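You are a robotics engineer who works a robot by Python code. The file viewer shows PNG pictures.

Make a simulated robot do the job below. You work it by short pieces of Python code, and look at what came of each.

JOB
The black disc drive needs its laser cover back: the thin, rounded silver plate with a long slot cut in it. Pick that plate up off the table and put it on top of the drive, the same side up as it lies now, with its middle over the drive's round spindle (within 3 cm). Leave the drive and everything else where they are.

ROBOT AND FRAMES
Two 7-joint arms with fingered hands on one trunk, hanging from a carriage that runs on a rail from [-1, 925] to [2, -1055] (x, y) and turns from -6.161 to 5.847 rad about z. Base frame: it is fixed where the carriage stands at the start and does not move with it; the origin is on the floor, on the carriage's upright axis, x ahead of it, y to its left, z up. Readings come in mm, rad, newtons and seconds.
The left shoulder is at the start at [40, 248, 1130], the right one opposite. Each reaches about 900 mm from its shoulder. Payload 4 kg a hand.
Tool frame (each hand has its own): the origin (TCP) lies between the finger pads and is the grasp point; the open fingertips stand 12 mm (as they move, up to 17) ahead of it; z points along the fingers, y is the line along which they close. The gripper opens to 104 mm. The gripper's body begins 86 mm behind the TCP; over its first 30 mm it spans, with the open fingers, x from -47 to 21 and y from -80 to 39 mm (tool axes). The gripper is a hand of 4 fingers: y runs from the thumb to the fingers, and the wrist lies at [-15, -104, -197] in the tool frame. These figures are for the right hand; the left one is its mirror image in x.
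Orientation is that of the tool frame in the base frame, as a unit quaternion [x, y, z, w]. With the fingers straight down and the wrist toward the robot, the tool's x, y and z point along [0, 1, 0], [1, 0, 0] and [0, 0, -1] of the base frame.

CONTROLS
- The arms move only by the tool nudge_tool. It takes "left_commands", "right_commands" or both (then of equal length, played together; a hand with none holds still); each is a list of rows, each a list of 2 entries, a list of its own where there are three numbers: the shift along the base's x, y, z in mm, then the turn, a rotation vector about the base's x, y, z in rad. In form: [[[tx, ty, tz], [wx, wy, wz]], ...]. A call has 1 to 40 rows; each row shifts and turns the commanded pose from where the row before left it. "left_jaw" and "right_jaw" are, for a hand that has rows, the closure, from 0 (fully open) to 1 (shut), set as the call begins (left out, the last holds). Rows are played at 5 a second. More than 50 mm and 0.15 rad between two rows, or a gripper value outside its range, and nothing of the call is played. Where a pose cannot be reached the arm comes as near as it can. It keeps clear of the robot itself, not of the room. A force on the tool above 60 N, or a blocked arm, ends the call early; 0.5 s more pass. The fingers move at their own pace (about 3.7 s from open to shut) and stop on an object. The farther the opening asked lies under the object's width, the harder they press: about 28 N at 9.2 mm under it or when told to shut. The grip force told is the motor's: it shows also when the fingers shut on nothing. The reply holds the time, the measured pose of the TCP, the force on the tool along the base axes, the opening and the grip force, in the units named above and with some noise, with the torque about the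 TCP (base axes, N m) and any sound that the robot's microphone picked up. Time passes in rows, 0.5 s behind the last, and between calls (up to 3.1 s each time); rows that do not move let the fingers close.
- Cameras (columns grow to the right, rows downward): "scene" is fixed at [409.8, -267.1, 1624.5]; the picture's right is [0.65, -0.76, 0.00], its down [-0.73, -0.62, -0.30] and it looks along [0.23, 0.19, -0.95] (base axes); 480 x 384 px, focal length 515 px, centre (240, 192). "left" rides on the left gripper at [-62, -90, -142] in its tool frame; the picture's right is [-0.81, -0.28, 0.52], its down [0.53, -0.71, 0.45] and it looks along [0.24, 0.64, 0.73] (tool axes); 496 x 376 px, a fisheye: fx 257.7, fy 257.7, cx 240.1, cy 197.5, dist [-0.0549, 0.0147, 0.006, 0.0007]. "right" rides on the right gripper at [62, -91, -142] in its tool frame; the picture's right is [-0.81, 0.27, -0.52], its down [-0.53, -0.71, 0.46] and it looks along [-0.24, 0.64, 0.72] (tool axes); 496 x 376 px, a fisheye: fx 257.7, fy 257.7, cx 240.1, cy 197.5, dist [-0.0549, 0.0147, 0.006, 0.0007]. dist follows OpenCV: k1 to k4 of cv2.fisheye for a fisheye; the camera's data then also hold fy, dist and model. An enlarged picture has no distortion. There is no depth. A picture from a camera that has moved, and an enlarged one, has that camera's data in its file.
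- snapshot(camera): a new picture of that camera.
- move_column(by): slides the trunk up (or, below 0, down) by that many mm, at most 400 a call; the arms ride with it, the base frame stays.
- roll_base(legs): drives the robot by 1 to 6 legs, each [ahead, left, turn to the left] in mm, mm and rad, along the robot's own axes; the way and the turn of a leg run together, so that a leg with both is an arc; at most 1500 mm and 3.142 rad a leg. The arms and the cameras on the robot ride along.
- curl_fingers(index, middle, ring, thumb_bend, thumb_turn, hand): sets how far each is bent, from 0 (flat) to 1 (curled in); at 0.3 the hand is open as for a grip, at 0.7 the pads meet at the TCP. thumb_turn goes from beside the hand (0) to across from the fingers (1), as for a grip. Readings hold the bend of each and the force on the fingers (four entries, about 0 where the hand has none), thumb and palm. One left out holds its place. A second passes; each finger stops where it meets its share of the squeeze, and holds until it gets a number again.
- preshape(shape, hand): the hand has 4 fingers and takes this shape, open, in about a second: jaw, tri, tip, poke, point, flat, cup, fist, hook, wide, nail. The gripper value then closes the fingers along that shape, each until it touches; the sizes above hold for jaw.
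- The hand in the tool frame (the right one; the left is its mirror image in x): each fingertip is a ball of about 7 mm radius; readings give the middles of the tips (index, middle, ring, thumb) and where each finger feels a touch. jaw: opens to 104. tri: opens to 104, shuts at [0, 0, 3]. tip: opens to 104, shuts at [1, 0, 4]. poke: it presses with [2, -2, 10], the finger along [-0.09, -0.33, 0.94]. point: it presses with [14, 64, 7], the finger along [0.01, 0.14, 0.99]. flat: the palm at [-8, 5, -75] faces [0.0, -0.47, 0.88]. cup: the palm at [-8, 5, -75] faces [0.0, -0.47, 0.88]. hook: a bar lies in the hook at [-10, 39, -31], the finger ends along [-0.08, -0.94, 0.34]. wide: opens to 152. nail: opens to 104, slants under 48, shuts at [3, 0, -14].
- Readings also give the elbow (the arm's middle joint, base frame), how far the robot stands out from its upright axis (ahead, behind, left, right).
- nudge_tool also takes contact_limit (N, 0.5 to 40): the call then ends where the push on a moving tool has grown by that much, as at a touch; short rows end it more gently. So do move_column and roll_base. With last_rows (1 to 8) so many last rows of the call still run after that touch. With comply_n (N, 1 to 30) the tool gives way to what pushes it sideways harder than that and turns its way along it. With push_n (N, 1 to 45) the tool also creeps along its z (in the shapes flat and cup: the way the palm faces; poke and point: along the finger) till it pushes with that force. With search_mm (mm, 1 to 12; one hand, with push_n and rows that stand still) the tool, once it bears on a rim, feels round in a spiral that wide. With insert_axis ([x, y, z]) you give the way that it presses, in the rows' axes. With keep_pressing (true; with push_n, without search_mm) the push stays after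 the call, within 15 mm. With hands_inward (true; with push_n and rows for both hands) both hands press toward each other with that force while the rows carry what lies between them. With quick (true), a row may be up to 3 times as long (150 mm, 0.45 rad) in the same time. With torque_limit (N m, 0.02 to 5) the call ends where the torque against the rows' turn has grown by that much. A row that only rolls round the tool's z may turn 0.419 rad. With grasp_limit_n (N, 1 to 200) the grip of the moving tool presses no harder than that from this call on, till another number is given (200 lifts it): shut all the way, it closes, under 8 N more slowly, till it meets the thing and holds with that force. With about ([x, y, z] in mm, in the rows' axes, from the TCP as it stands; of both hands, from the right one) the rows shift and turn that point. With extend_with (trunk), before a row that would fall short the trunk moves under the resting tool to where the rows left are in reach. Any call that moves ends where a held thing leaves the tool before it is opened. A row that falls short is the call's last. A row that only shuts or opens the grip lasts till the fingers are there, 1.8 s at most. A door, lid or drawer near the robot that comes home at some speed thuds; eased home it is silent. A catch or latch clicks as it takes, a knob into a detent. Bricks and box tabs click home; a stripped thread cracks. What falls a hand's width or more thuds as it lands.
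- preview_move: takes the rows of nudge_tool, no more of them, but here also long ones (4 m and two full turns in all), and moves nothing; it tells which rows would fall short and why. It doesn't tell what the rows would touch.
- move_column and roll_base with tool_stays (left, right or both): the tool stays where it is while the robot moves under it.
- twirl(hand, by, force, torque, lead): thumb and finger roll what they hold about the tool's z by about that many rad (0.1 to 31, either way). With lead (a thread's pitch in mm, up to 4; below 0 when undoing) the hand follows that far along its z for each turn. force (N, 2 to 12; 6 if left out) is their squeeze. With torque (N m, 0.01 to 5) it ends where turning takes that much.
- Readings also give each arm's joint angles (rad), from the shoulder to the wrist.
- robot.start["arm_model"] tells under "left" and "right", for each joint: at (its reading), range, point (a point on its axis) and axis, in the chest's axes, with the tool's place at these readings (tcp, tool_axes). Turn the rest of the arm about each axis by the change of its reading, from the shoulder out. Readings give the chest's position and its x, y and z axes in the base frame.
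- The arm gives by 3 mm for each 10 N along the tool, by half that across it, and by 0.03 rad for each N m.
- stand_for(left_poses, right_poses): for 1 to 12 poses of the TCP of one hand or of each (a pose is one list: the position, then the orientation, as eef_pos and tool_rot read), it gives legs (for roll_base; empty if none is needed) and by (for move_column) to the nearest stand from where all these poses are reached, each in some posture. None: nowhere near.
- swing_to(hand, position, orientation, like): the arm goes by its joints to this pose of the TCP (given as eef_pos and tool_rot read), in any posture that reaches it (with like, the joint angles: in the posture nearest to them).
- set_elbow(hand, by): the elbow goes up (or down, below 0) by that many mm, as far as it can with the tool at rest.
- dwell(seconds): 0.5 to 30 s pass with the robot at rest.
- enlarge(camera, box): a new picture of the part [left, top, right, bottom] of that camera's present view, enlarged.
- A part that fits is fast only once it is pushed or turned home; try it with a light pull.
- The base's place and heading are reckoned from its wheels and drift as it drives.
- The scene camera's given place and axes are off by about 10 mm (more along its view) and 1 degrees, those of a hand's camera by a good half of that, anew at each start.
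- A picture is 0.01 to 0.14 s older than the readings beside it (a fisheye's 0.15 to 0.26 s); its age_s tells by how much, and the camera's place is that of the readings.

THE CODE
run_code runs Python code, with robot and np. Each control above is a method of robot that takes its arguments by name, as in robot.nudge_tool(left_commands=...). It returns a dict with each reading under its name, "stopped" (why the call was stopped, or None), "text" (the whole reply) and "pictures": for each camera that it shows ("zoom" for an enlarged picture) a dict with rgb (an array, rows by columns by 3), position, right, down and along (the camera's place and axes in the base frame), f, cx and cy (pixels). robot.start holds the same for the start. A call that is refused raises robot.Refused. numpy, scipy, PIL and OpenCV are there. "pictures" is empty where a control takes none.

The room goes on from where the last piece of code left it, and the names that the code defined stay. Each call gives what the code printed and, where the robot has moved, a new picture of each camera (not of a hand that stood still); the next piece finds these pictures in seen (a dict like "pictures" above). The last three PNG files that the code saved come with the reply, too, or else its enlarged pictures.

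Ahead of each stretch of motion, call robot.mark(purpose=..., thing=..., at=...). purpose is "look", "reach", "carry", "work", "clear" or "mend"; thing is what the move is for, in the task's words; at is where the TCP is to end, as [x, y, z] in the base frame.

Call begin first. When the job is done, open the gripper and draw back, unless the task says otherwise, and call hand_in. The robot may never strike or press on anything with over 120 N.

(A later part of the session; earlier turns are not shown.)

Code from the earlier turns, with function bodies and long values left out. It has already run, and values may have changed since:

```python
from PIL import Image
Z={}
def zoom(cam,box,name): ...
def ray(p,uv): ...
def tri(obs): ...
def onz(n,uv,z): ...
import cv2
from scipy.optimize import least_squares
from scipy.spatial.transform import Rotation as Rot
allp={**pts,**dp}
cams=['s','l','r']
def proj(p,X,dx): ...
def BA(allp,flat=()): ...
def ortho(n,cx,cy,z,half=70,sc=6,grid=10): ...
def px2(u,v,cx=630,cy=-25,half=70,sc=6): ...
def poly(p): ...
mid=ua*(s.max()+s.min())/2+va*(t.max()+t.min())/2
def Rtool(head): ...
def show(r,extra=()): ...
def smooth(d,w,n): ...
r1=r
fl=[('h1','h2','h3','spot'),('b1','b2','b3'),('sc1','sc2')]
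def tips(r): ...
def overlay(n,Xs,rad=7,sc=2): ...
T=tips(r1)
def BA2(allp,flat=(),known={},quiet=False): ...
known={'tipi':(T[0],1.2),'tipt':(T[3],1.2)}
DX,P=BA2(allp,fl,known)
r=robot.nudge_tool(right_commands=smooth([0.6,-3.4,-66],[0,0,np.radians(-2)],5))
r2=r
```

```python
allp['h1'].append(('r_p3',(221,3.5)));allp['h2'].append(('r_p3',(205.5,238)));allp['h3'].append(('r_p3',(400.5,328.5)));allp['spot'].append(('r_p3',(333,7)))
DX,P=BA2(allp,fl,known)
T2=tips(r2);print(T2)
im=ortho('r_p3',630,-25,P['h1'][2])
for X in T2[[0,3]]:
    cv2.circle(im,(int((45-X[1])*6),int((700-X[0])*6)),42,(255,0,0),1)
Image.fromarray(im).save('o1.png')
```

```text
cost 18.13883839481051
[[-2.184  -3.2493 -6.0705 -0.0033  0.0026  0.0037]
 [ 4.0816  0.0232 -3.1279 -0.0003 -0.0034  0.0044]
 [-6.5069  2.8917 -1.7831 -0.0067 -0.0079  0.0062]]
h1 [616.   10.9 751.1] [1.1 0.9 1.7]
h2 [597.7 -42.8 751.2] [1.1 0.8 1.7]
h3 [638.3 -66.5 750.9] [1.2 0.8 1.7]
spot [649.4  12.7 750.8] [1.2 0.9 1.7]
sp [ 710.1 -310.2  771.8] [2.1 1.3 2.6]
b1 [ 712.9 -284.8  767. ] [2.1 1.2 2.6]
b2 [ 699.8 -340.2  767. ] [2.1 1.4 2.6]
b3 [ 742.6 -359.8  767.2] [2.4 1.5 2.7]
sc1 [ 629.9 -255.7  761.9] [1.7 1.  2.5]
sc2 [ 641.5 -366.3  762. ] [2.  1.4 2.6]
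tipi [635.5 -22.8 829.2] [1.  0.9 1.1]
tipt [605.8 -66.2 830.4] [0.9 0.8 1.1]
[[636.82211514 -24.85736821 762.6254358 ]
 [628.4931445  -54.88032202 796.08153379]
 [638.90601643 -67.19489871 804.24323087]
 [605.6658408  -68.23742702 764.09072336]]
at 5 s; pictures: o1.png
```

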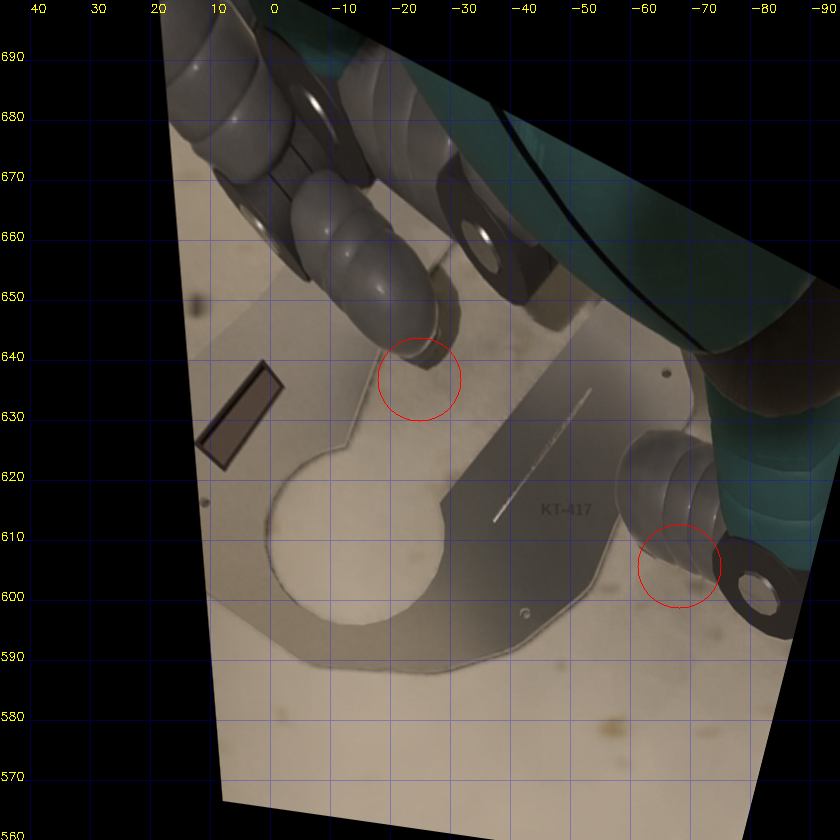

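```python
still=[[0,0,0],[0,0,0]]
r=robot.nudge_tool(right_commands=[[[-0.9,-1.2,0],[0,0,0]]]+[still]*5,push_n=3);show(r);r3=r
print('\n'.join(l for l in r['text'].split('\n') if not l.startswith('left')))
zoom('right',[190,160,300,300],'r_p4')
zoom('left',[300,190,390,275],'l_p4');
```

```text
stopped None t 6.7
  eef_pos [622.5, -49.5, 743.8]
  tool_rot [0.319, 0.948, 0.0, -0.001]
  wrist_force [0.8, -0.3, 2.8]
  moment [0.06, -0.04, 0.02]
  width 39.4
  grip_force 0.1
  bend [0.66, 0.93, 0.95, 0.44, 1.0]
  finger forces [2.4, 0.1, 0.0, 0.1, 0.0, 0.1]
  fingertips [[2.4, 25.9, -13.6], [-8.9, -3.2, -47.0], [-24.6, -6.8, -55.2], [1.2, -27.5, -14.9]]
t: 6.7
right_eef_pos: [622.5, -49.5, 743.8]
right_tool_rot: [0.319, 0.948, 0.0, -0.001]
right_wrist_force: [0.8, -0.3, 2.8]
right_mean force: [0.05, 0.04, 0.58]
right_moment: [0.06, -0.04, 0.02]
right_width: 39.4
right_grip_force: 0.1
right_shape: nail
right_bend: [0.66, 0.93, 0.95, 0.44, 1.0]
right_finger forces: [2.4, 0.1, 0.0, 0.1, 0.0, 0.1]
right_fingertips: [[2.4, 25.9, -13.6], [-8.9, -3.2, -47.0], [-24.6, -6.8, -55.2], [1.2, -27.5, -14.9]]
right_touch: [[5.7, 22.5, -6.8], -, -, -]
right_joint angles: [0.794, 0.342, -0.852, 1.304, 0.963, -1.061, -0.321]
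right_elbow: [277.3, -331.2, 924.7]
right joints allow a turn about the tool's z of: [2.443, -1.047]
trunk travel left (down, up): [-252.0, 511.0]
robot x, y, heading: [-2.3, 0.5, 0.003]
stands out: [680.0, 94.0, 314.0, 418.0]
chest position: [0.1, 0.8, 1129.6]
chest axes: [[1.0, 0.0, 0.0002], [0.0, 1.0, 0.0001], [-0.0002, -0.0001, 1.0]]
r_p4 {'position': array([520. , -84.2, 885.8]), 'right': array([ 0.8122, -0.2708,  0.5167]), 'down': array([-0.0063, -0.8898, -0.4564]), 'along': array([ 0.5833,  0.3674, -0.7244]), 'f': 849.3, 'cx': 229.7, 'cy': 127.1, 'age_s': 0.212} (496, 496, 3)
l_p4 {'position': array([ 464.2,  -12.6, 1144.2]), 'right': array([-0.2751, -0.8106, -0.5169]), 'down': array([-0.7139,  0.5323, -0.455 ]), 'along': array([ 0.644 ,  0.2439, -0.7251]), 'f': 1067.1, 'cx': -253.5, 'cy': 72.3, 'age_s': 0.221} (496, 496, 3)
at 7 s; pictures: scene, right, r_p4.png, l_p4.png
```

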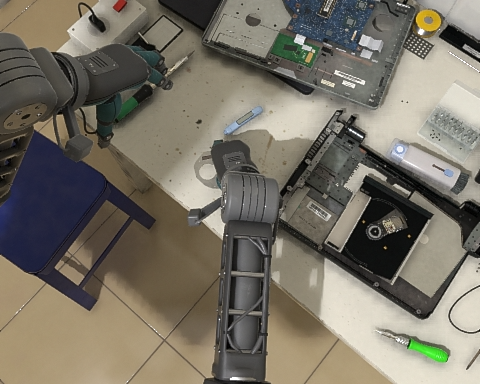

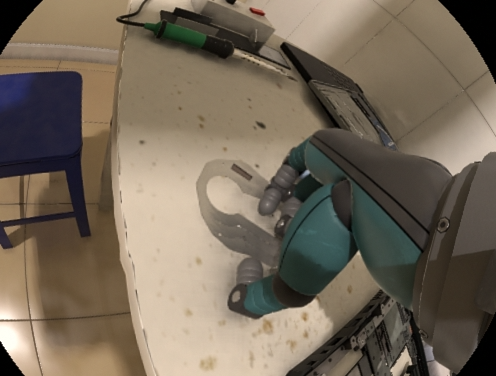

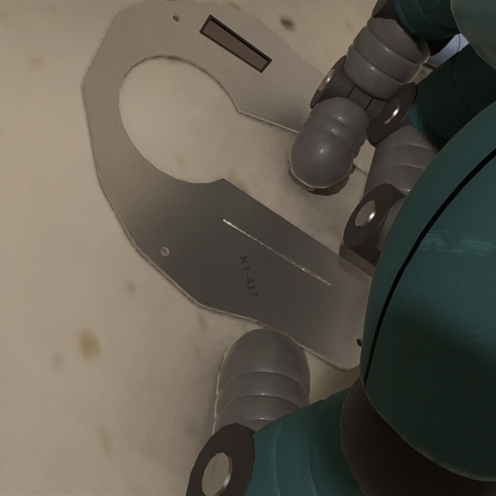

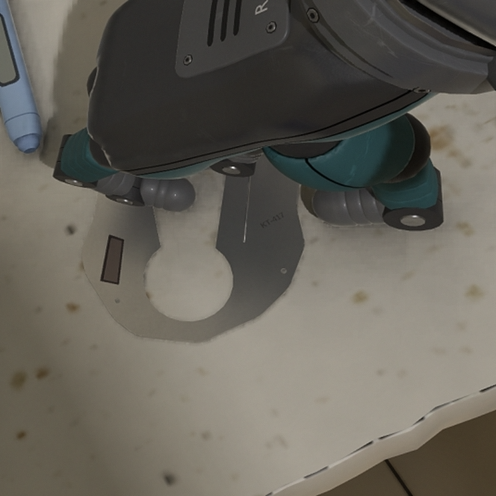

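```python
robot.mark(purpose='reach',thing='silver laser cover plate',at=[622,-49,743])
ax=np.array([0.8,-0.6,0])
r=robot.nudge_tool(right_commands=[[[0,0,0],list(ax*0.015)]]+[still]*2,push_n=3);show(r,['touch']);r3=r
```

```text
stopped None t 7.5
  eef_pos [622.5, -49.6, 743.4]
  tool_rot [0.318, 0.948, 0.009, 0.003]
  wrist_force [0.6, 0.0, 4.6]
  moment [0.05, 0.02, -0.01]
  width 39.8
  grip_force 0.0
  bend [0.66, 0.93, 0.95, 0.44, 1.0]
  finger forces [2.7, 0.1, 0.0, 0.1, 1.7, 0.0]
  fingertips [[2.4, 25.9, -13.6], [-8.9, -3.2, -47.0], [-24.6, -6.8, -55.2], [1.2, -27.5, -14.9]]
  touch [[5.6, 22.9, -6.3], None, None, [-0.8, -28.4, -7.5]]
at 7 s; pictures: scene
```

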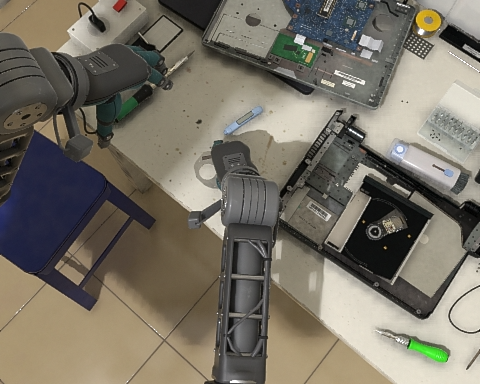

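```python
r=robot.nudge_tool(right_commands=[still]*6,right_jaw=1,grasp_limit_n=5,push_n=3);show(r,['touch']);r4=r
zoom('right',[190,150,300,300],'r_p5')
zoom('left',[300,190,390,275],'l_p5');
```

```text
stopped None t 9.8
  eef_pos [622.8, -49.2, 745.4]
  tool_rot [0.318, 0.948, 0.007, 0.004]
  wrist_force [0.0, -0.7, 3.7]
  moment [-0.01, -0.01, 0.03]
  width 19.7
  grip_force 4.5
  bend [0.72, 0.99, 1.0, 0.5, 1.0]
  finger forces [7.1, 0.1, 0.0, 0.0, 7.7, 0.1]
  fingertips [[2.9, 17.9, -12.5], [-8.8, -3.0, -57.5], [-25.1, -4.7, -63.7], [2.3, -20.3, -13.8]]
  touch [[0.7, 11.3, -7.0], None, None, [2.0, -14.9, -7.4]]
r_p5 {'position': array([517. , -86.9, 884.1]), 'right': array([ 0.8068, -0.2753,  0.5229]), 'down': array([-0.0003, -0.8851, -0.4654]), 'along': array([ 0.5909,  0.3754, -0.7141]), 'f': 793.4, 'cx': 230.9, 'cy': 151.4, 'age_s': 0.21} (496, 496, 3)
l_p5 {'position': array([ 464.2,  -13. , 1144.1]), 'right': array([-0.2752, -0.8108, -0.5166]), 'down': array([-0.7139,  0.5323, -0.455 ]), 'along': array([ 0.6439,  0.2437, -0.7253]), 'f': 1067.1, 'cx': -253.5, 'cy': 72.3, 'age_s': 0.219} (496, 496, 3)
at 10 s; pictures: scene, right, r_p5.png, l_p5.png
```

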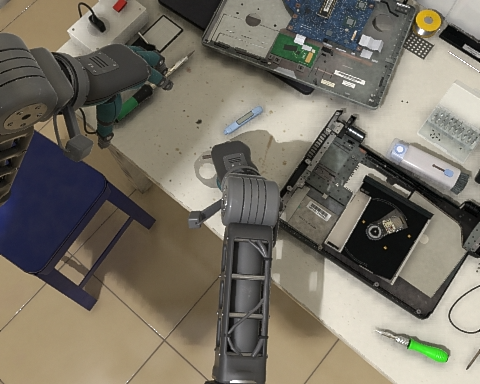

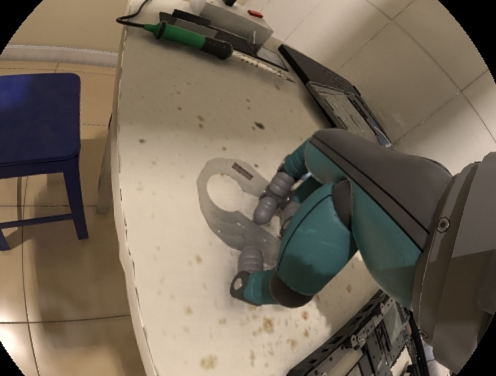

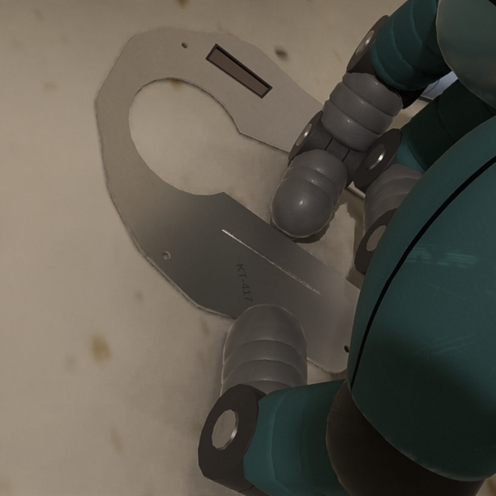

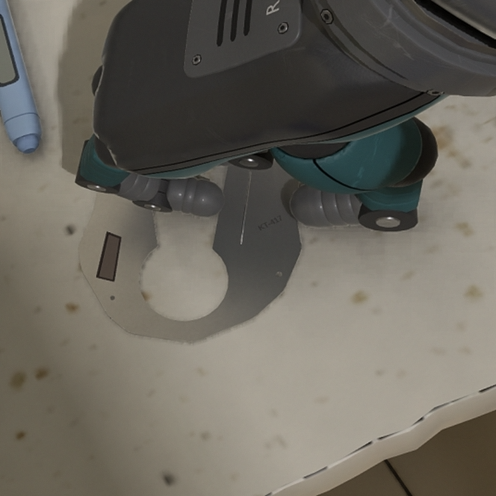

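```python
robot.mark(purpose='carry',thing='silver laser cover plate',at=[623,-49,777])
r=robot.nudge_tool(right_commands=[[[0,0,8],[0,0,0]]]*4);show(r,['touch']);r5=r
zoom('right',[190,150,300,300],'r_p6')
zoom('left',[295,180,395,275],'l_p6');
```

```text
stopped None t 11.1
  eef_pos [623.4, -49.3, 775.5]
  tool_rot [0.318, 0.948, 0.007, 0.004]
  wrist_force [0.8, -0.4, 0.2]
  moment [0.02, -0.01, -0.01]
  width 19.4
  grip_force 5.0
  bend [0.72, 1.0, 1.0, 0.5, 1.0]
  finger forces [5.2, 0.0, 0.1, 0.0, 5.3, 0.0]
  fingertips [[2.9, 17.9, -12.5], [-8.6, -2.3, -57.2], [-25.1, -4.7, -63.7], [2.3, -20.3, -13.8]]
  touch [[0.3, 12.2, -6.8], None, None, [2.4, -14.1, -7.5]]
r_p6 {'position': array([518.4, -84.7, 915.7]), 'right': array([ 0.806 , -0.2754,  0.524 ]), 'down': array([ 0.0006, -0.8848, -0.466 ]), 'along': array([ 0.5919,  0.3759, -0.713 ]), 'f': 793.4, 'cx': 230.9, 'cy': 151.4, 'age_s': 0.219} (496, 496, 3)
l_p6 {'position': array([ 464. ,  -12.8, 1144.1]), 'right': array([-0.2752, -0.8107, -0.5167]), 'down': array([-0.7139,  0.5323, -0.455 ]), 'along': array([ 0.6439,  0.2437, -0.7253]), 'f': 959.6, 'cx': -208.5, 'cy': 110.0, 'age_s': 0.228} (496, 496, 3)
at 11 s; pictures: scene, right, r_p6.png, l_p6.png
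```

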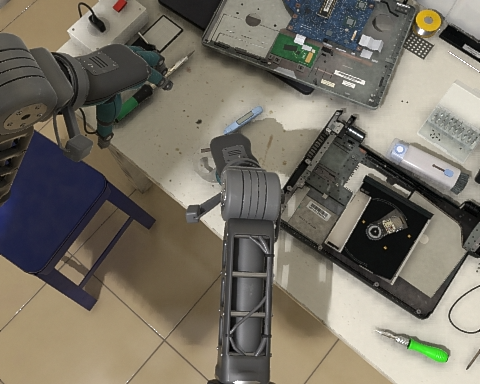

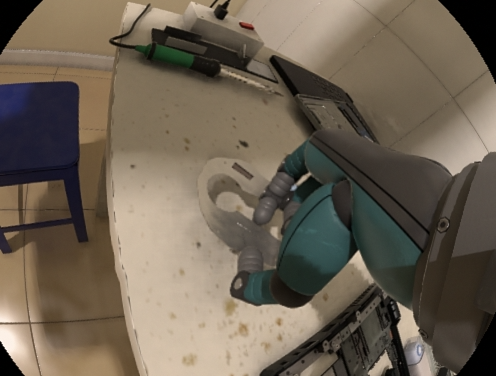

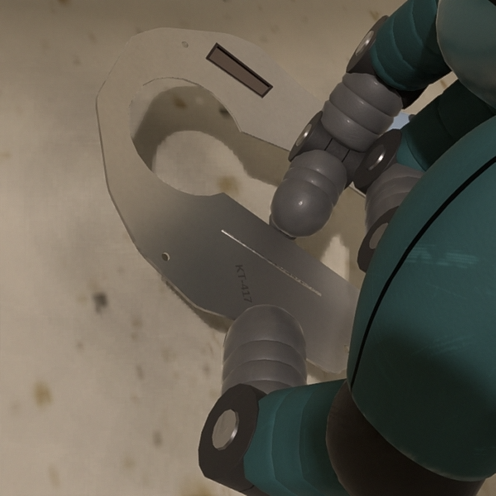

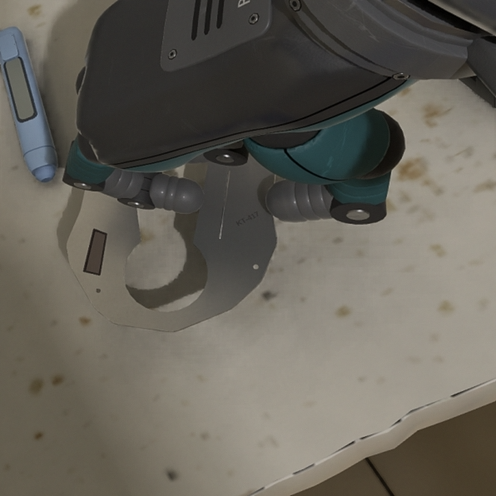

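```python
def rayc(n,uv):
    p=Z[n];dx=DX[n[0]];R=np.array([p['right'],p['down'],p['along']])
    c=np.array([(uv[0]-p['cx'])/p['f'],(uv[1]-p['cy'])/p['f'],1]);d=R.T@Rot.from_rotvec(dx[3:]).inv().apply(c)
    return p['position']+R.T@dx[:3],d/np.linalg.norm(d)
def tric(obs):
    A=np.zeros((3,3));b=np.zeros(3)
    for n,uv in obs:
        o,d=rayc(n,uv);M=np.eye(3)-np.outer(d,d);A+=M;b+=M@o
    return np.linalg.solve(A,b)
def onzc(n,uv,z):
    o,d=rayc(n,uv);return o+d*(z-o[2])/d[2]
H0=np.array([[620.2,14.3],[601.7,-40.3],[642.8,-64.7]]) # holes in the frame of the outline
def fit2(A,B):
    a=A-A.mean(0);b=B-B.mean(0);th=np.arctan2((a[:,0]*b[:,1]-a[:,1]*b[:,0]).sum(),(a*b).sum())
    R=np.array([[np.cos(th),-np.sin(th)],[np.sin(th),np.cos(th)]]);return th,(lambda p:(np.array(p)-A.mean(0))@R.T+B.mean(0))
h1=tric([('r_p6',(184.5,44.5)),('l_p6',(98,290.5))]);h2=tric([('r_p6',(165.5,257)),('l_p6',(255.5,267))]);print(h1,h2,np.linalg.norm(h1-h2))
h1=onzc('r_p6',(184.5,44.5),783.5);h2=onzc('r_p6',(165.5,257),783);print(h1,h2,np.linalg.norm(h1-h2))
th,F=fit2(H0[:2],np.array([h1[:2],h2[:2]]));print(np.degrees(th),F(mid),F([615,-11]))
thd,Fd=fit2(H0,np.array([P[k][:2] for k in('b1','b2','b3')]));print(np.degrees(thd),Fd(mid),Fd([615,-11]))
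zoom('left',[410,92,448,124],'l_sp');zoom('scene',[355,205,415,253],'s_sp');
```

```text
[617.04193185  12.64370541 783.04483873] [597.42802417 -40.0688796  781.47891664] 56.26521221308979
[617.17598011  12.19168335 783.5       ] [597.01001823 -40.8463024  783.        ] 56.7445499675317
-2.0998605957867666 [629.81222784 -25.6078886 ] [611.21356208 -12.47704973]
5.651138720772112 [ 730.19357673 -320.30413751] [ 709.99390407 -309.80163676]
l_sp {'position': array([ 464. ,  -12.8, 1144.1]), 'right': array([-0.2752, -0.8107, -0.5167]), 'down': array([-0.7139,  0.5323, -0.455 ]), 'along': array([ 0.6439,  0.2437, -0.7253]), 'f': 1318.0, 'cx': -1096.5, 'cy': 888.9, 'age_s': 0.228} (496, 496, 3)
s_sp {'position': array([ 409.8, -267.1, 1624.5]), 'right': array([ 0.6454, -0.7638,  0.    ]), 'down': array([-0.7294, -0.6164, -0.2967]), 'along': array([ 0.2266,  0.1915, -0.955 ]), 'f': 4118.1, 'cx': -920.0, 'cy': -104.0, 'age_s': 0.02} (384, 480, 3)
at 11 s; pictures: l_sp.png, s_sp.png
```

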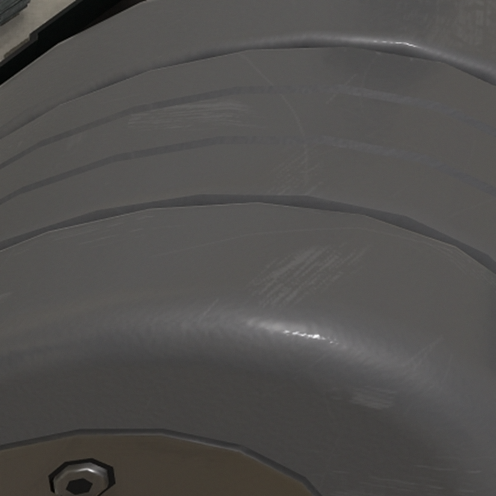

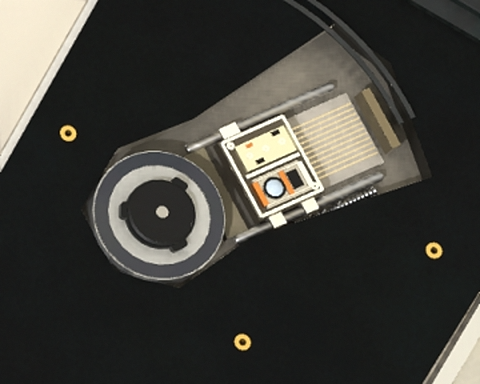

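```python
dth=thd-th
pp=F([624.2,-16.7]);tcp=np.array(r5['right_eef_pos'])
off=Rot.from_euler('z',dth).apply([*(pp-tcp[:2]),0])[:2]
goal=np.array([*(P['sp'][:2]-off),781.]);print(goal,np.degrees(dth))
n=16
u=np.linspace(0,1,n+1)
ss=lambda x:(lambda y:3*y**2-2*y**3)(np.clip(x,0,1))
s=ss(u/0.94)
zz=tcp[2]+35*ss(u/0.3)-(tcp[2]+35-goal[2])*ss((u-0.68)/0.32)
path=np.c_[tcp[0]+s*(goal[0]-tcp[0]),tcp[1]+s*(goal[1]-tcp[1]),zz]
rows=[[list(map(float,d)),[0,0,float(k*dth)]] for d,k in zip(np.diff(path,axis=0),np.diff(s))]
pv=robot.preview_move(right_commands=rows);print(pv['text'])
robot.mark(purpose='carry',thing='silver laser cover plate',at=[float(goal[0]),float(goal[1]),762])
r=robot.nudge_tool(right_commands=rows);show(r,['touch']);r6=r
zoom('right',[185,145,300,300],'r_p7')
zoom('left',[395,80,465,140],'l_p7');
```

```text
[ 717.47124433 -340.23386015  781.        ] 7.750999316558878
right hand would fall short: row 15 (row 15: the arm is stretched; short by 7.0 mm and 0.0 rad; the last pose is in reach with the trunk moved by -50.0 mm; with extend_with the robot looks for a place from which the rows are in reach)
right fingertips at the last pose, as now bent (base frame): [[723.0, -324.0, 793.0], [724.0, -347.0, 837.0], [736.0, -357.0, 844.0], [705.0, -357.0, 794.0]]
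stopped None t 14.8
  eef_pos [715.9, -334.8, 788.9]
  tool_rot [0.254, 0.967, 0.007, 0.005]
  wrist_force [0.3, -0.3, 0.2]
  moment [-0.01, 0.0, -0.03]
  width 19.6
  grip_force 4.8
  bend [0.72, 1.0, 1.0, 0.5, 1.0]
  finger forces [5.3, 0.0, 0.0, 0.0, 5.2, 0.1]
  fingertips [[2.9, 17.9, -12.5], [-8.6, -2.3, -57.2], [-25.1, -4.7, -63.7], [2.3, -20.3, -13.8]]
  touch [[-0.4, 11.8, -7.0], None, None, [0.7, -14.0, -7.1]]
r_p7 {'position': array([ 616.2, -384.8,  929.7]), 'right': array([ 0.835 , -0.1652,  0.525 ]), 'down': array([ 0.1178, -0.8783, -0.4635]), 'along': array([ 0.5375,  0.4489, -0.7138]), 'f': 767.8, 'cx': 239.8, 'cy': 162.4, 'age_s': 0.217} (496, 496, 3)
l_p7 {'position': array([ 464.1,  -12.7, 1144.1]), 'right': array([-0.2751, -0.8106, -0.517 ]), 'down': array([-0.7137,  0.5324, -0.4551]), 'along': array([ 0.6442,  0.2439, -0.725 ]), 'f': 689.0, 'cx': -495.8, 'cy': 598.9, 'age_s': 0.226} (496, 496, 3)
at 15 s; pictures: scene, right, r_p7.png, l_p7.png
```

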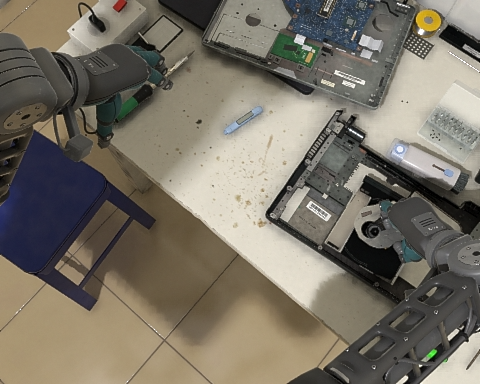

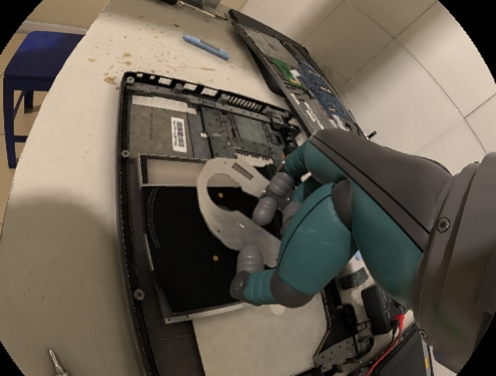

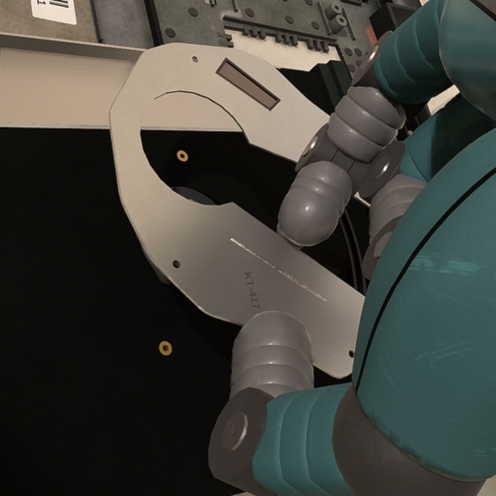

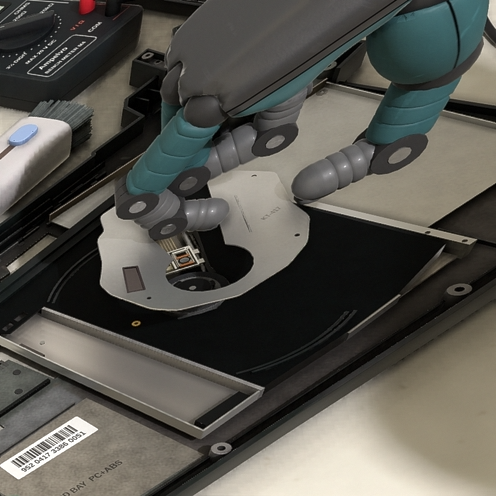

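```python
print('\n'.join(l for l in r6['text'].split('\n') if not l.startswith('left')))
allp['b1']+= [('r_p7',(182,156)),('l_p7',(136,323.5))];allp['b2'].append(('r_p7',(165.5,348)))
allp['sc1'].append(('l_p7',(221.5,448.5)));allp['sc2'].append(('l_p7',(459,289.5)))
allp['H1']=[('r_p7',(195,59)),('l_p7',(149,298))];allp['H2']=[('r_p7',(176.5,264)),('l_p7',(296,236))];allp['H3']=[('r_p7',(352,353.5)),('l_p7',(254,175.5))]
known['spot']=(np.array([650,13,750.]),np.array([50,50,.5]))
DX,P=BA2(allp,fl,known)
th,F=fit2(H0,np.array([P[k][:2] for k in('H1','H2','H3')]));thd,Fd=fit2(H0,np.array([P[k][:2] for k in('b1','b2','b3')]))
print(np.degrees([th,thd]),F([624.2,-16.7]),P['sp'],P['sp'][:2]-F([624.2,-16.7]))
print(robot.preview_move(right_commands=[still])['text'])
print(robot.preview_move(right_commands=[[[2,-5,-30],[0,0,0]]])['text'])
print(robot.stand_for(right_poses=[[718,-341,755]+list(r6['right_tool_rot'])])['text'])
```

```text
t: 14.8
right_eef_pos: [715.9, -334.8, 788.9]
right_tool_rot: [0.254, 0.967, 0.007, 0.005]
right_wrist_force: [0.3, -0.3, 0.2]
right_moment: [-0.01, 0.0, -0.03]
right_width: 19.6
right_grip_force: 4.8
right_shape: nail
right_bend: [0.72, 1.0, 1.0, 0.5, 1.0]
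right_finger forces: [5.3, 0.0, 0.0, 0.0, 5.2, 0.1]
right_fingertips: [[2.9, 17.9, -12.5], [-8.6, -2.3, -57.2], [-25.1, -4.7, -63.7], [2.3, -20.3, -13.8]]
right_touch: [[-0.4, 11.8, -7.0], -, -, [0.7, -14.0, -7.1]]
right_joint angles: [1.295, 0.34, -0.925, 0.143, 1.662, -1.25, -1.461]
right_elbow: [347.4, -334.0, 1065.4]
right hand out of reach, approached as far as the arm can: row 15 (row 15: the arm is stretched; short by 8.0 mm and 0.0 rad)
right joints allow a turn about the tool's z of: [0.0, 0.0]
trunk travel left (down, up): [-252.0, 511.0]
robot x, y, heading: [-2.3, 0.5, 0.003]
stands out: [770.0, 94.0, 314.0, 500.0]
chest position: [0.3, 0.4, 1133.1]
chest axes: [[1.0, 0.0, 0.0001], [0.0, 1.0, 0.0001], [-0.0001, -0.0001, 1.0]]
cost 26.46847117386268
[[-2.0831 -3.476  -5.3204 -0.003   0.003   0.0049]
 [ 5.0006  0.0417 -2.6446  0.0007 -0.0018  0.0034]
 [-6.8442  2.9086 -1.2072 -0.0065 -0.0071  0.0064]]
h1 [615.9  11.2 750.5] [0.8 0.7 0.7]
h2 [597.6 -42.6 750.6] [0.8 0.7 0.7]
h3 [638.2 -66.2 750.3] [0.8 0.7 0.7]
spot [649.3  13.  750.1] [0.9 0.7 0.5]
sp [ 710.5 -309.8  770.6] [1.1 1.  1.5]
b1 [ 713.8 -284.4  765. ] [0.7 0.9 1. ]
b2 [ 700.4 -339.7  765.8] [0.8 0.9 1.1]
b3 [ 743.1 -359.6  765.7] [1.  1.  1.2]
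sc1 [ 630.8 -255.4  759.7] [0.9 0.9 1.3]
sc2 [ 642.6 -366.4  759.7] [1.  1.1 1.4]
tipi [635.2 -22.7 829. ] [0.9 0.8 1. ]
tipt [605.5 -66.  830.2] [0.9 0.8 1. ]
H1 [ 701.7 -275.4  796.1] [0.7 1.  1. ]
H2 [ 688.7 -330.7  795.7] [0.8 0.9 1.1]
H3 [ 730.5 -350.2  797. ] [0.9 0.9 1.2]
[5.30493025 5.40131046] [ 708.34753968 -305.04952599] [ 710.50344476 -309.82787229  770.56077465] [ 2.15590508 -4.7783463 ]
every row is in reach
right fingertips at the last pose, as now bent (base frame): [[721.0, -320.0, 803.0], [721.0, -343.0, 846.0], [734.0, -354.0, 853.0], [703.0, -353.0, 803.0]]
right hand would fall short: row 1 (row 1: the arm is stretched; short by 29.0 mm and 0.0 rad; the last pose is in reach with the trunk moved by -50.0 mm; with extend_with the robot looks for a place from which the rows are in reach)
right fingertips at the last pose, as now bent (base frame): [[723.0, -325.0, 773.0], [723.0, -348.0, 816.0], [736.0, -359.0, 823.0], [705.0, -358.0, 773.0]]
legs: [[0.2, -148.5, 0.0], [0.0, 0.0, 0.524]]
by: -100.0
at 15 s; pictures: scene
```

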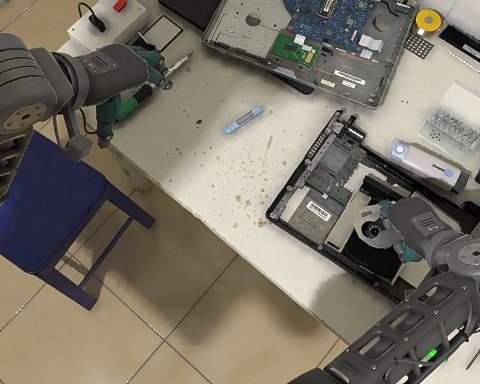

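```python
for c in ('left','right'):
    p=robot.snapshot(camera=c)['pictures'][c]
    Image.fromarray(p['rgb']).resize((992,752),Image.BICUBIC).save(c+'.png')
zoom('scene',[0,60,240,330],'s_chair');
```

```text
s_chair {'position': array([ 409.8, -267.1, 1624.5]), 'right': array([ 0.6454, -0.7638,  0.    ]), 'down': array([-0.7294, -0.6164, -0.2967]), 'along': array([ 0.2266,  0.1915, -0.955 ]), 'f': 732.1, 'cx': 341.3, 'cy': 187.7, 'age_s': 0.018} (384, 480, 3)
at 15 s; pictures: left.png, right.png, s_chair.png
```

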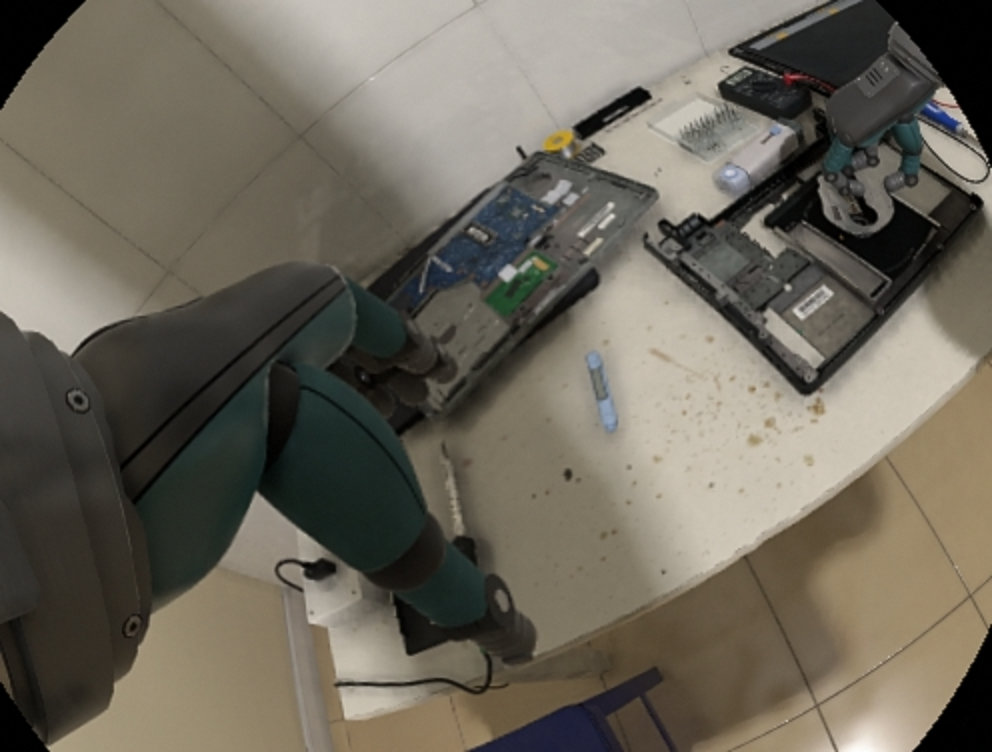

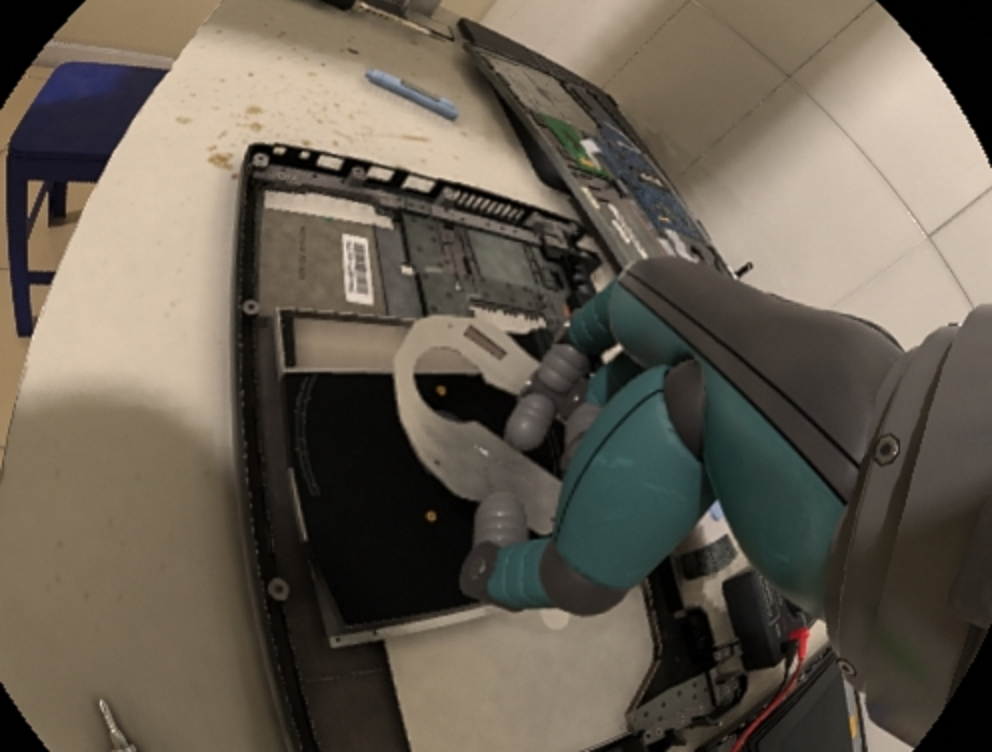

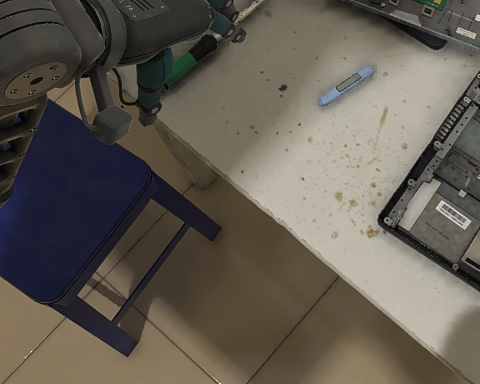

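```python
robot.mark(purpose='carry',thing='silver laser cover plate',at=[718,-340,761])
r=robot.move_column(by=-100,tool_stays='right',contact_limit=6);show(r,['touch','joint angles']);r7=r
print(r['chest position'],r['left_eef_pos'])
goal=np.array(r6['right_eef_pos'])+[2.15,-4.8,0];goal[2]=757
print(robot.preview_move(right_commands=[[list(goal-np.array(r['right_eef_pos'])),[0,0,0]]])['text'])
```

```text
stopped None t 17.2
  eef_pos [716.7, -335.8, 789.7]
  tool_rot [0.253, 0.967, 0.006, 0.002]
  wrist_force [0.1, 0.0, -0.7]
  moment [0.02, -0.01, 0.0]
  width 19.6
  grip_force 5.1
  bend [0.72, 1.0, 1.0, 0.5, 1.0]
  finger forces [5.4, 0.0, 0.1, 0.1, 5.3, 0.1]
  fingertips [[2.9, 17.9, -12.5], [-8.6, -2.3, -57.2], [-25.1, -4.7, -63.7], [2.3, -20.3, -13.8]]
  touch [[0.5, 12.1, -6.5], None, None, [0.5, -14.5, -7.0]]
  joint angles [1.358, 0.295, -0.962, 0.028, 1.691, -1.276, -1.501]
[-0.2, -0.7, 1116.1] [554.0, 47.8, 982.8]
right hand would fall short: row 1 (row 1: the arm is stretched; short by 22.0 mm and 0.0 rad; the last pose is in reach with the trunk moved by -50.0 mm; with extend_with the robot looks for a place from which the rows are in reach)
right fingertips at the last pose, as now bent (base frame): [[723.0, -324.0, 770.0], [724.0, -347.0, 814.0], [737.0, -357.0, 821.0], [706.0, -356.0, 771.0]]
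at 17 s; pictures: scene, left
```

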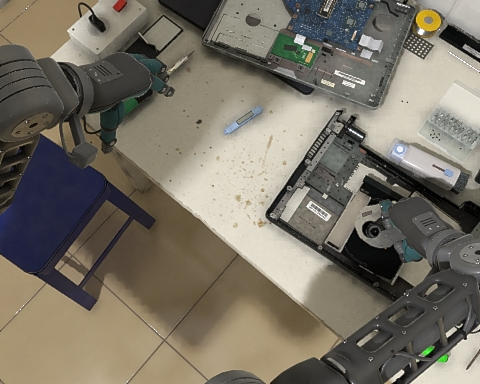

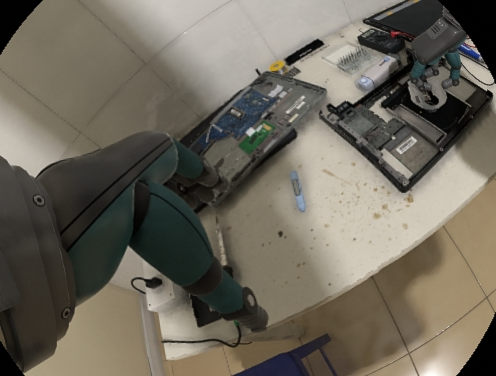

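```python
print(r7['text'])
am=robot.start['arm_model']['right']
def fk(q):
    pts_=np.array(am['point']+[am['tcp']],float);axs=np.array(am['axis'],float);R=np.array(am['tool_axes'],float)
    for i in range(7):
        Q=Rot.from_rotvec(axs[i]/np.linalg.norm(axs[i])*(q[i]-am['at'][i]))
        pts_[i+1:]=Q.apply(pts_[i+1:]-pts_[i])+pts_[i];axs[i+1:]=Q.apply(axs[i+1:]) if i<6 else axs[i+1:];R=Q.apply(R)
    return pts_,R
for rr in (r5,r6,r7):
    p,R=fk(rr['right_joint angles']);print((p+rr['chest position']).round(0)[[1,3,5,7]],np.linalg.norm(p[5]-p[1]))
q=list(r7['right_joint angles'])
for e in (0.03,.1,.2,.3,.4,.5,.6,.8):
    q[3]=e;p,R=fk(q);print(e,np.linalg.norm(p[5]-p[1]).round(1))
```

```text
t: 17.2
left_eef_pos: [554.0, 47.8, 982.8]
left_tool_rot: [0.707, 0.707, 0.0, 0.0]
left_wrist_force: [0.7, 0.2, -0.1]
left_moment: [-0.03, -0.03, 0.03]
left_width: 103.5
left_grip_force: 0.0
left_shape: jaw
left_bend: [0.3, 0.3, 0.3, 0.3, 0.97]
left_finger forces: [0.1, 0.1, 0.1, 0.0, 0.0, 0.0]
left_fingertips: [[-6.3, 58.6, 2.8], [10.9, 59.2, 3.7], [28.4, 60.1, -0.8], [-0.3, -58.5, 2.5]]
left_joint angles: [0.73, -0.173, -0.393, 1.857, -0.14, -1.998, 0.353]
left_elbow: [270.0, 181.3, 898.8]
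right_eef_pos: [716.7, -335.8, 789.7]
right_tool_rot: [0.253, 0.967, 0.006, 0.002]
right_wrist_force: [0.1, 0.0, -0.7]
right_moment: [0.02, -0.01, 0.0]
right_width: 19.6
right_grip_force: 5.1
right_shape: nail
right_bend: [0.72, 1.0, 1.0, 0.5, 1.0]
right_finger forces: [5.4, 0.0, 0.1, 0.1, 5.3, 0.1]
right_fingertips: [[2.9, 17.9, -12.5], [-8.6, -2.3, -57.2], [-25.1, -4.7, -63.7], [2.3, -20.3, -13.8]]
right_touch: [[0.5, 12.1, -6.5], -, -, [0.5, -14.5, -7.0]]
right_joint angles: [1.358, 0.295, -0.962, 0.028, 1.691, -1.276, -1.501]
right_elbow: [356.9, -319.9, 1063.3]
right hand out of reach, approached as far as the arm can: row 1
trunk travel left (down, up): [-237.0, 526.0]
robot x, y, heading: [-2.3, 0.5, 0.003]
stands out: [771.0, 94.0, 314.0, 501.0]
chest position: [-0.2, -0.7, 1116.1]
chest axes: [[1.0, 0.0, 0.0], [0.0, 1.0, 0.0], [0.0, 0.0, 1.0]]
[[  40. -248. 1130.]
 [ 281. -341.  931.]
 [ 570. -143.  970.]
 [ 623.  -49.  775.]] 563.5671698950594
[[  40. -248. 1133.]
 [ 348. -333. 1065.]
 [ 675. -436.  985.]
 [ 716. -335.  789.]] 678.6300590180809
[[  40. -249. 1116.]
 [ 354. -319. 1066.]
 [ 676. -438.  984.]
 [ 716. -337.  788.]] 676.7576552492163
0.03 676.8
0.1 678.2
0.2 678.7
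0.3 677.6
0.4 674.7
0.5 670.2
0.6 664.0
0.8 646.6
at 17 s; pictures: none, as the robot has not moved
```

```python
print(robot.preview_move(right_commands=[[[1.3,-3.8,0],[0,0,0]]])['text'])
print(robot.preview_move(right_commands=[[[0,0,0],[0,0,0]]])['text'])
print(robot.preview_move(right_commands=[[[-20,0,30],[0,0,0]]]*3)['text'])
print(tips(r7))
```

```text
every row is in reach
right fingertips at the last pose, as now bent (base frame): [[723.0, -324.0, 803.0], [724.0, -347.0, 847.0], [737.0, -357.0, 853.0], [706.0, -356.0, 803.0]]
every row is in reach
right fingertips at the last pose, as now bent (base frame): [[722.0, -320.0, 803.0], [723.0, -343.0, 847.0], [735.0, -353.0, 853.0], [705.0, -353.0, 803.0]]
right hand would fall short: row 1, 2, 3 (row 1: joint 4 at its end (1 is at the shoulder); short by 34.0 mm and 0.0 rad; another posture of the arm reaches the last pose; with extend_with the robot looks for a place from which the rows are in reach)
right fingertips at the last pose, as now bent (base frame): [[662.0, -320.0, 893.0], [663.0, -343.0, 937.0], [675.0, -353.0, 943.0], [645.0, -353.0, 893.0]]
[[ 722.85085344 -318.90703366  802.42260549]
 [ 722.67646671 -342.62335813  846.87353959]
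 [ 735.84202022 -352.865429    853.35645446]
 [ 704.65844398 -352.5174046   803.24065404]]
at 17 s; pictures: scene
```

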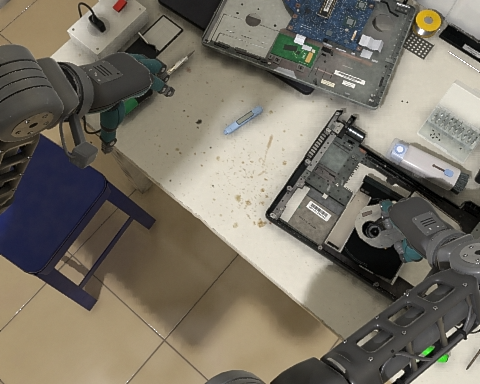

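```python
robot.mark(purpose='carry',thing='silver laser cover plate',at=[718,-340,761])
r=robot.nudge_tool(right_commands=[[[1.3,-3.8,0],[0,0,0]]]);show(r,['joint angles']);print(r['chest position'])
if np.linalg.norm(np.array(r['right_eef_pos'])-[718,-339.6,789.7])<5:
    r=robot.move_column(by=float(769.5-r['right_eef_pos'][2]),contact_limit=3);show(r,['touch','joint angles']);print(r['chest position'])
r8=r
zoom('right',[185,145,300,300],'r_p8')
zoom('left',[400,65,465,120],'l_p8');zoom('scene',[345,195,425,259],'s_p8');
```

```text
stopped None t 18.0
  eef_pos [716.7, -339.2, 789.6]
  tool_rot [0.253, 0.967, 0.007, 0.002]
  wrist_force [0.4, 0.5, 0.3]
  moment [0.01, -0.01, -0.01]
  width 19.6
  grip_force 4.7
  bend [0.72, 1.0, 1.0, 0.5, 1.0]
  finger forces [5.4, 0.0, 0.1, 0.0, 5.4, 0.1]
  fingertips [[2.9, 17.9, -12.5], [-8.6, -2.3, -57.2], [-25.1, -4.7, -63.7], [2.3, -20.3, -13.8]]
  joint angles [1.276, 0.38, -0.796, 0.25, 1.522, -1.288, -1.393]
[-0.0, 0.9, 1114.2]
stopped None t 19.9
  eef_pos [716.4, -338.3, 770.0]
  tool_rot [0.252, 0.968, 0.007, 0.001]
  wrist_force [-0.7, 0.9, 0.8]
  moment [0.0, 0.0, -0.02]
  width 19.6
  grip_force 5.1
  bend [0.72, 1.0, 1.0, 0.5, 1.0]
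  finger forces [5.4, 0.1, 0.0, 0.1, 5.3, 0.0]
  fingertips [[2.9, 17.9, -12.5], [-8.6, -2.3, -57.2], [-25.1, -4.7, -63.7], [2.3, -20.3, -13.8]]
  touch [[0.0, 11.9, -7.3], None, None, [-0.1, -14.0, -6.6]]
  joint angles [1.278, 0.335, -0.487, 0.194, 1.223, -1.318, -1.428]
[-0.1, -0.1, 1095.9]
r_p8 {'position': array([ 618.2, -390.1,  909.8]), 'right': array([ 0.8386, -0.1628,  0.5199]), 'down': array([ 0.1194, -0.8763, -0.4668]), 'along': array([ 0.5316,  0.4535, -0.7154]), 'f': 767.8, 'cx': 239.8, 'cy': 162.4, 'age_s': 0.228} (496, 496, 3)
l_p8 {'position': array([ 464. ,  -14.5, 1104.2]), 'right': array([-0.2748, -0.81  , -0.5181]), 'down': array([-0.7139,  0.5329, -0.4543]), 'along': array([ 0.6441,  0.245 , -0.7247]), 'f': 680.7, 'cx': -522.1, 'cy': 674.2, 'age_s': 0.237} (496, 496, 3)
s_p8 {'position': array([ 409.8, -267.1, 1624.5]), 'right': array([ 0.6454, -0.7638,  0.    ]), 'down': array([-0.7294, -0.6164, -0.2967]), 'along': array([ 0.2266,  0.1915, -0.955 ]), 'f': 3088.6, 'cx': -630.0, 'cy': -18.0, 'age_s': 0.028} (384, 480, 3)
at 20 s; pictures: scene, right, left, r_p8.png, l_p8.png, s_p8.png
```

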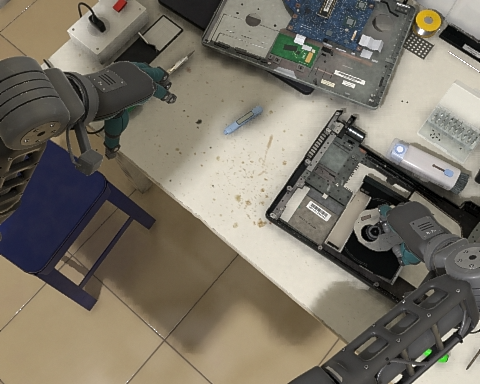

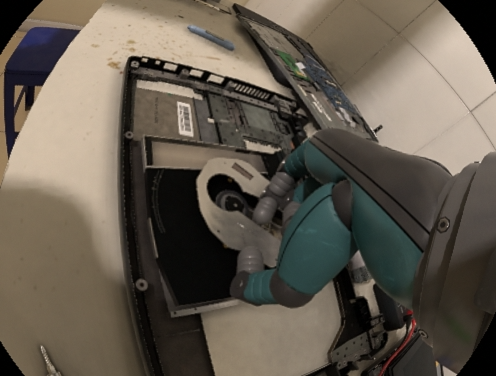

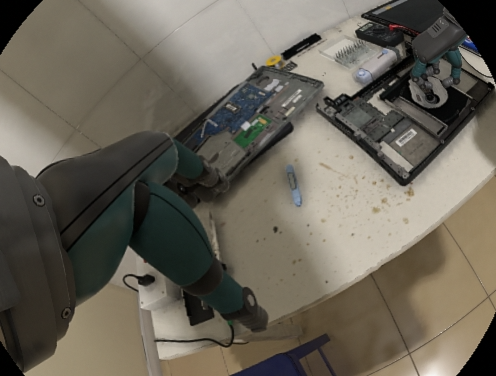

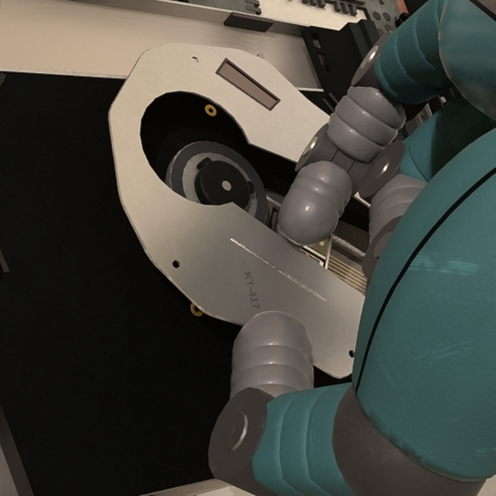

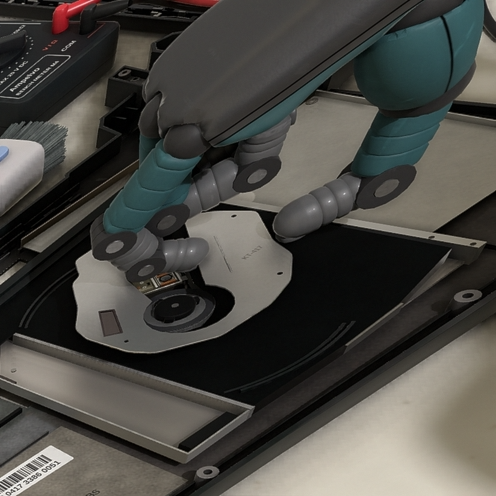

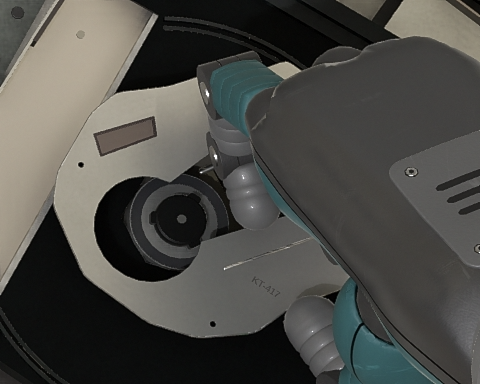

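```python
sp=tric([('r_p8',(226,186)),('l_p8',(175,306)),('s_p8',(181,218.5))])
Hs=np.array([tric([('r_p8',(195,59)),('l_p8',(126.5,341.5)),('s_p8',(81,164.5))]),tric([('r_p8',(176,264)),('l_p8',(280,273)),('s_p8',(213,324))]),tric([('r_p8',(352,353.5)),('l_p8',(234.5,216.5))])])
print(sp,Hs)
th,F=fit2(H0,Hs[:,:2]);print(np.degrees(th),'mid',F(mid),'aim',F([624.2,-16.7]),[np.linalg.norm(F(c)-sp[:2]) for c in([630.7,-10],[620.3,-25.8])])
```

```text
[ 711.11396242 -310.23300992  767.98950267] [[ 702.8316997  -279.07267732  775.50037278]
 [ 689.84508237 -334.74218548  775.45873449]
 [ 731.81122616 -354.44424663  775.93765971]]
5.29546891377641 mid [ 719.98303796 -314.83553005] aim [ 709.5357474  -309.03442823] [np.float64(9.487909358649354), np.float64(9.432393013238519)]
at 20 s; pictures: none, as the robot has not moved
```

```python
robot.mark(purpose='carry',thing='silver laser cover plate',at=[716,-338,760])
r=robot.move_column(by=-10,contact_limit=1.5);show(r,['touch','joint angles']);r9=r
zoom('right',[185,145,300,300],'r_p9')
zoom('left',[400,62,465,117],'l_p9');zoom('scene',[345,195,425,259],'s_p9');
```

```text
stopped None t 21.3
  eef_pos [717.5, -337.2, 760.9]
  tool_rot [0.253, 0.967, 0.007, 0.002]
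  wrist_force [0.6, -0.7, 0.9]
  moment [0.03, 0.01, -0.01]
  width 19.6
  grip_force 5.2
  bend [0.72, 1.0, 1.0, 0.5, 1.0]
  finger forces [6.3, 0.0, 0.0, 0.0, 5.5, 0.0]
  fingertips [[2.9, 17.9, -12.5], [-8.6, -2.3, -57.2], [-25.1, -4.7, -63.7], [2.3, -20.3, -13.8]]
  touch [[-0.8, 13.4, -7.0], None, None, [0.7, -14.0, -6.2]]
  joint angles [1.279, 0.326, -0.417, 0.183, 1.155, -1.319, -1.435]
r_p9 {'position': array([ 618.9, -389.5,  900.5]), 'right': array([ 0.8381, -0.1624,  0.5208]), 'down': array([ 0.1196, -0.8768, -0.4659]), 'along': array([ 0.5323,  0.4527, -0.7153]), 'f': 767.8, 'cx': 239.8, 'cy': 162.4, 'age_s': 0.24} (496, 496, 3)
l_p9 {'position': array([ 463.6,  -14.9, 1094.4]), 'right': array([-0.2749, -0.8096, -0.5185]), 'down': array([-0.7138,  0.5332, -0.4541]), 'along': array([ 0.6441,  0.2453, -0.7245]), 'f': 671.5, 'cx': -516.8, 'cy': 682.8, 'age_s': 0.209} (496, 496, 3)
s_p9 {'position': array([ 409.8, -267.1, 1624.5]), 'right': array([ 0.6454, -0.7638,  0.    ]), 'down': array([-0.7294, -0.6164, -0.2967]), 'along': array([ 0.2266,  0.1915, -0.955 ]), 'f': 3088.6, 'cx': -630.0, 'cy': -18.0, 'age_s': 0.018} (384, 480, 3)
at 22 s; pictures: scene, right, left, r_p9.png, l_p9.png, s_p9.png
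```

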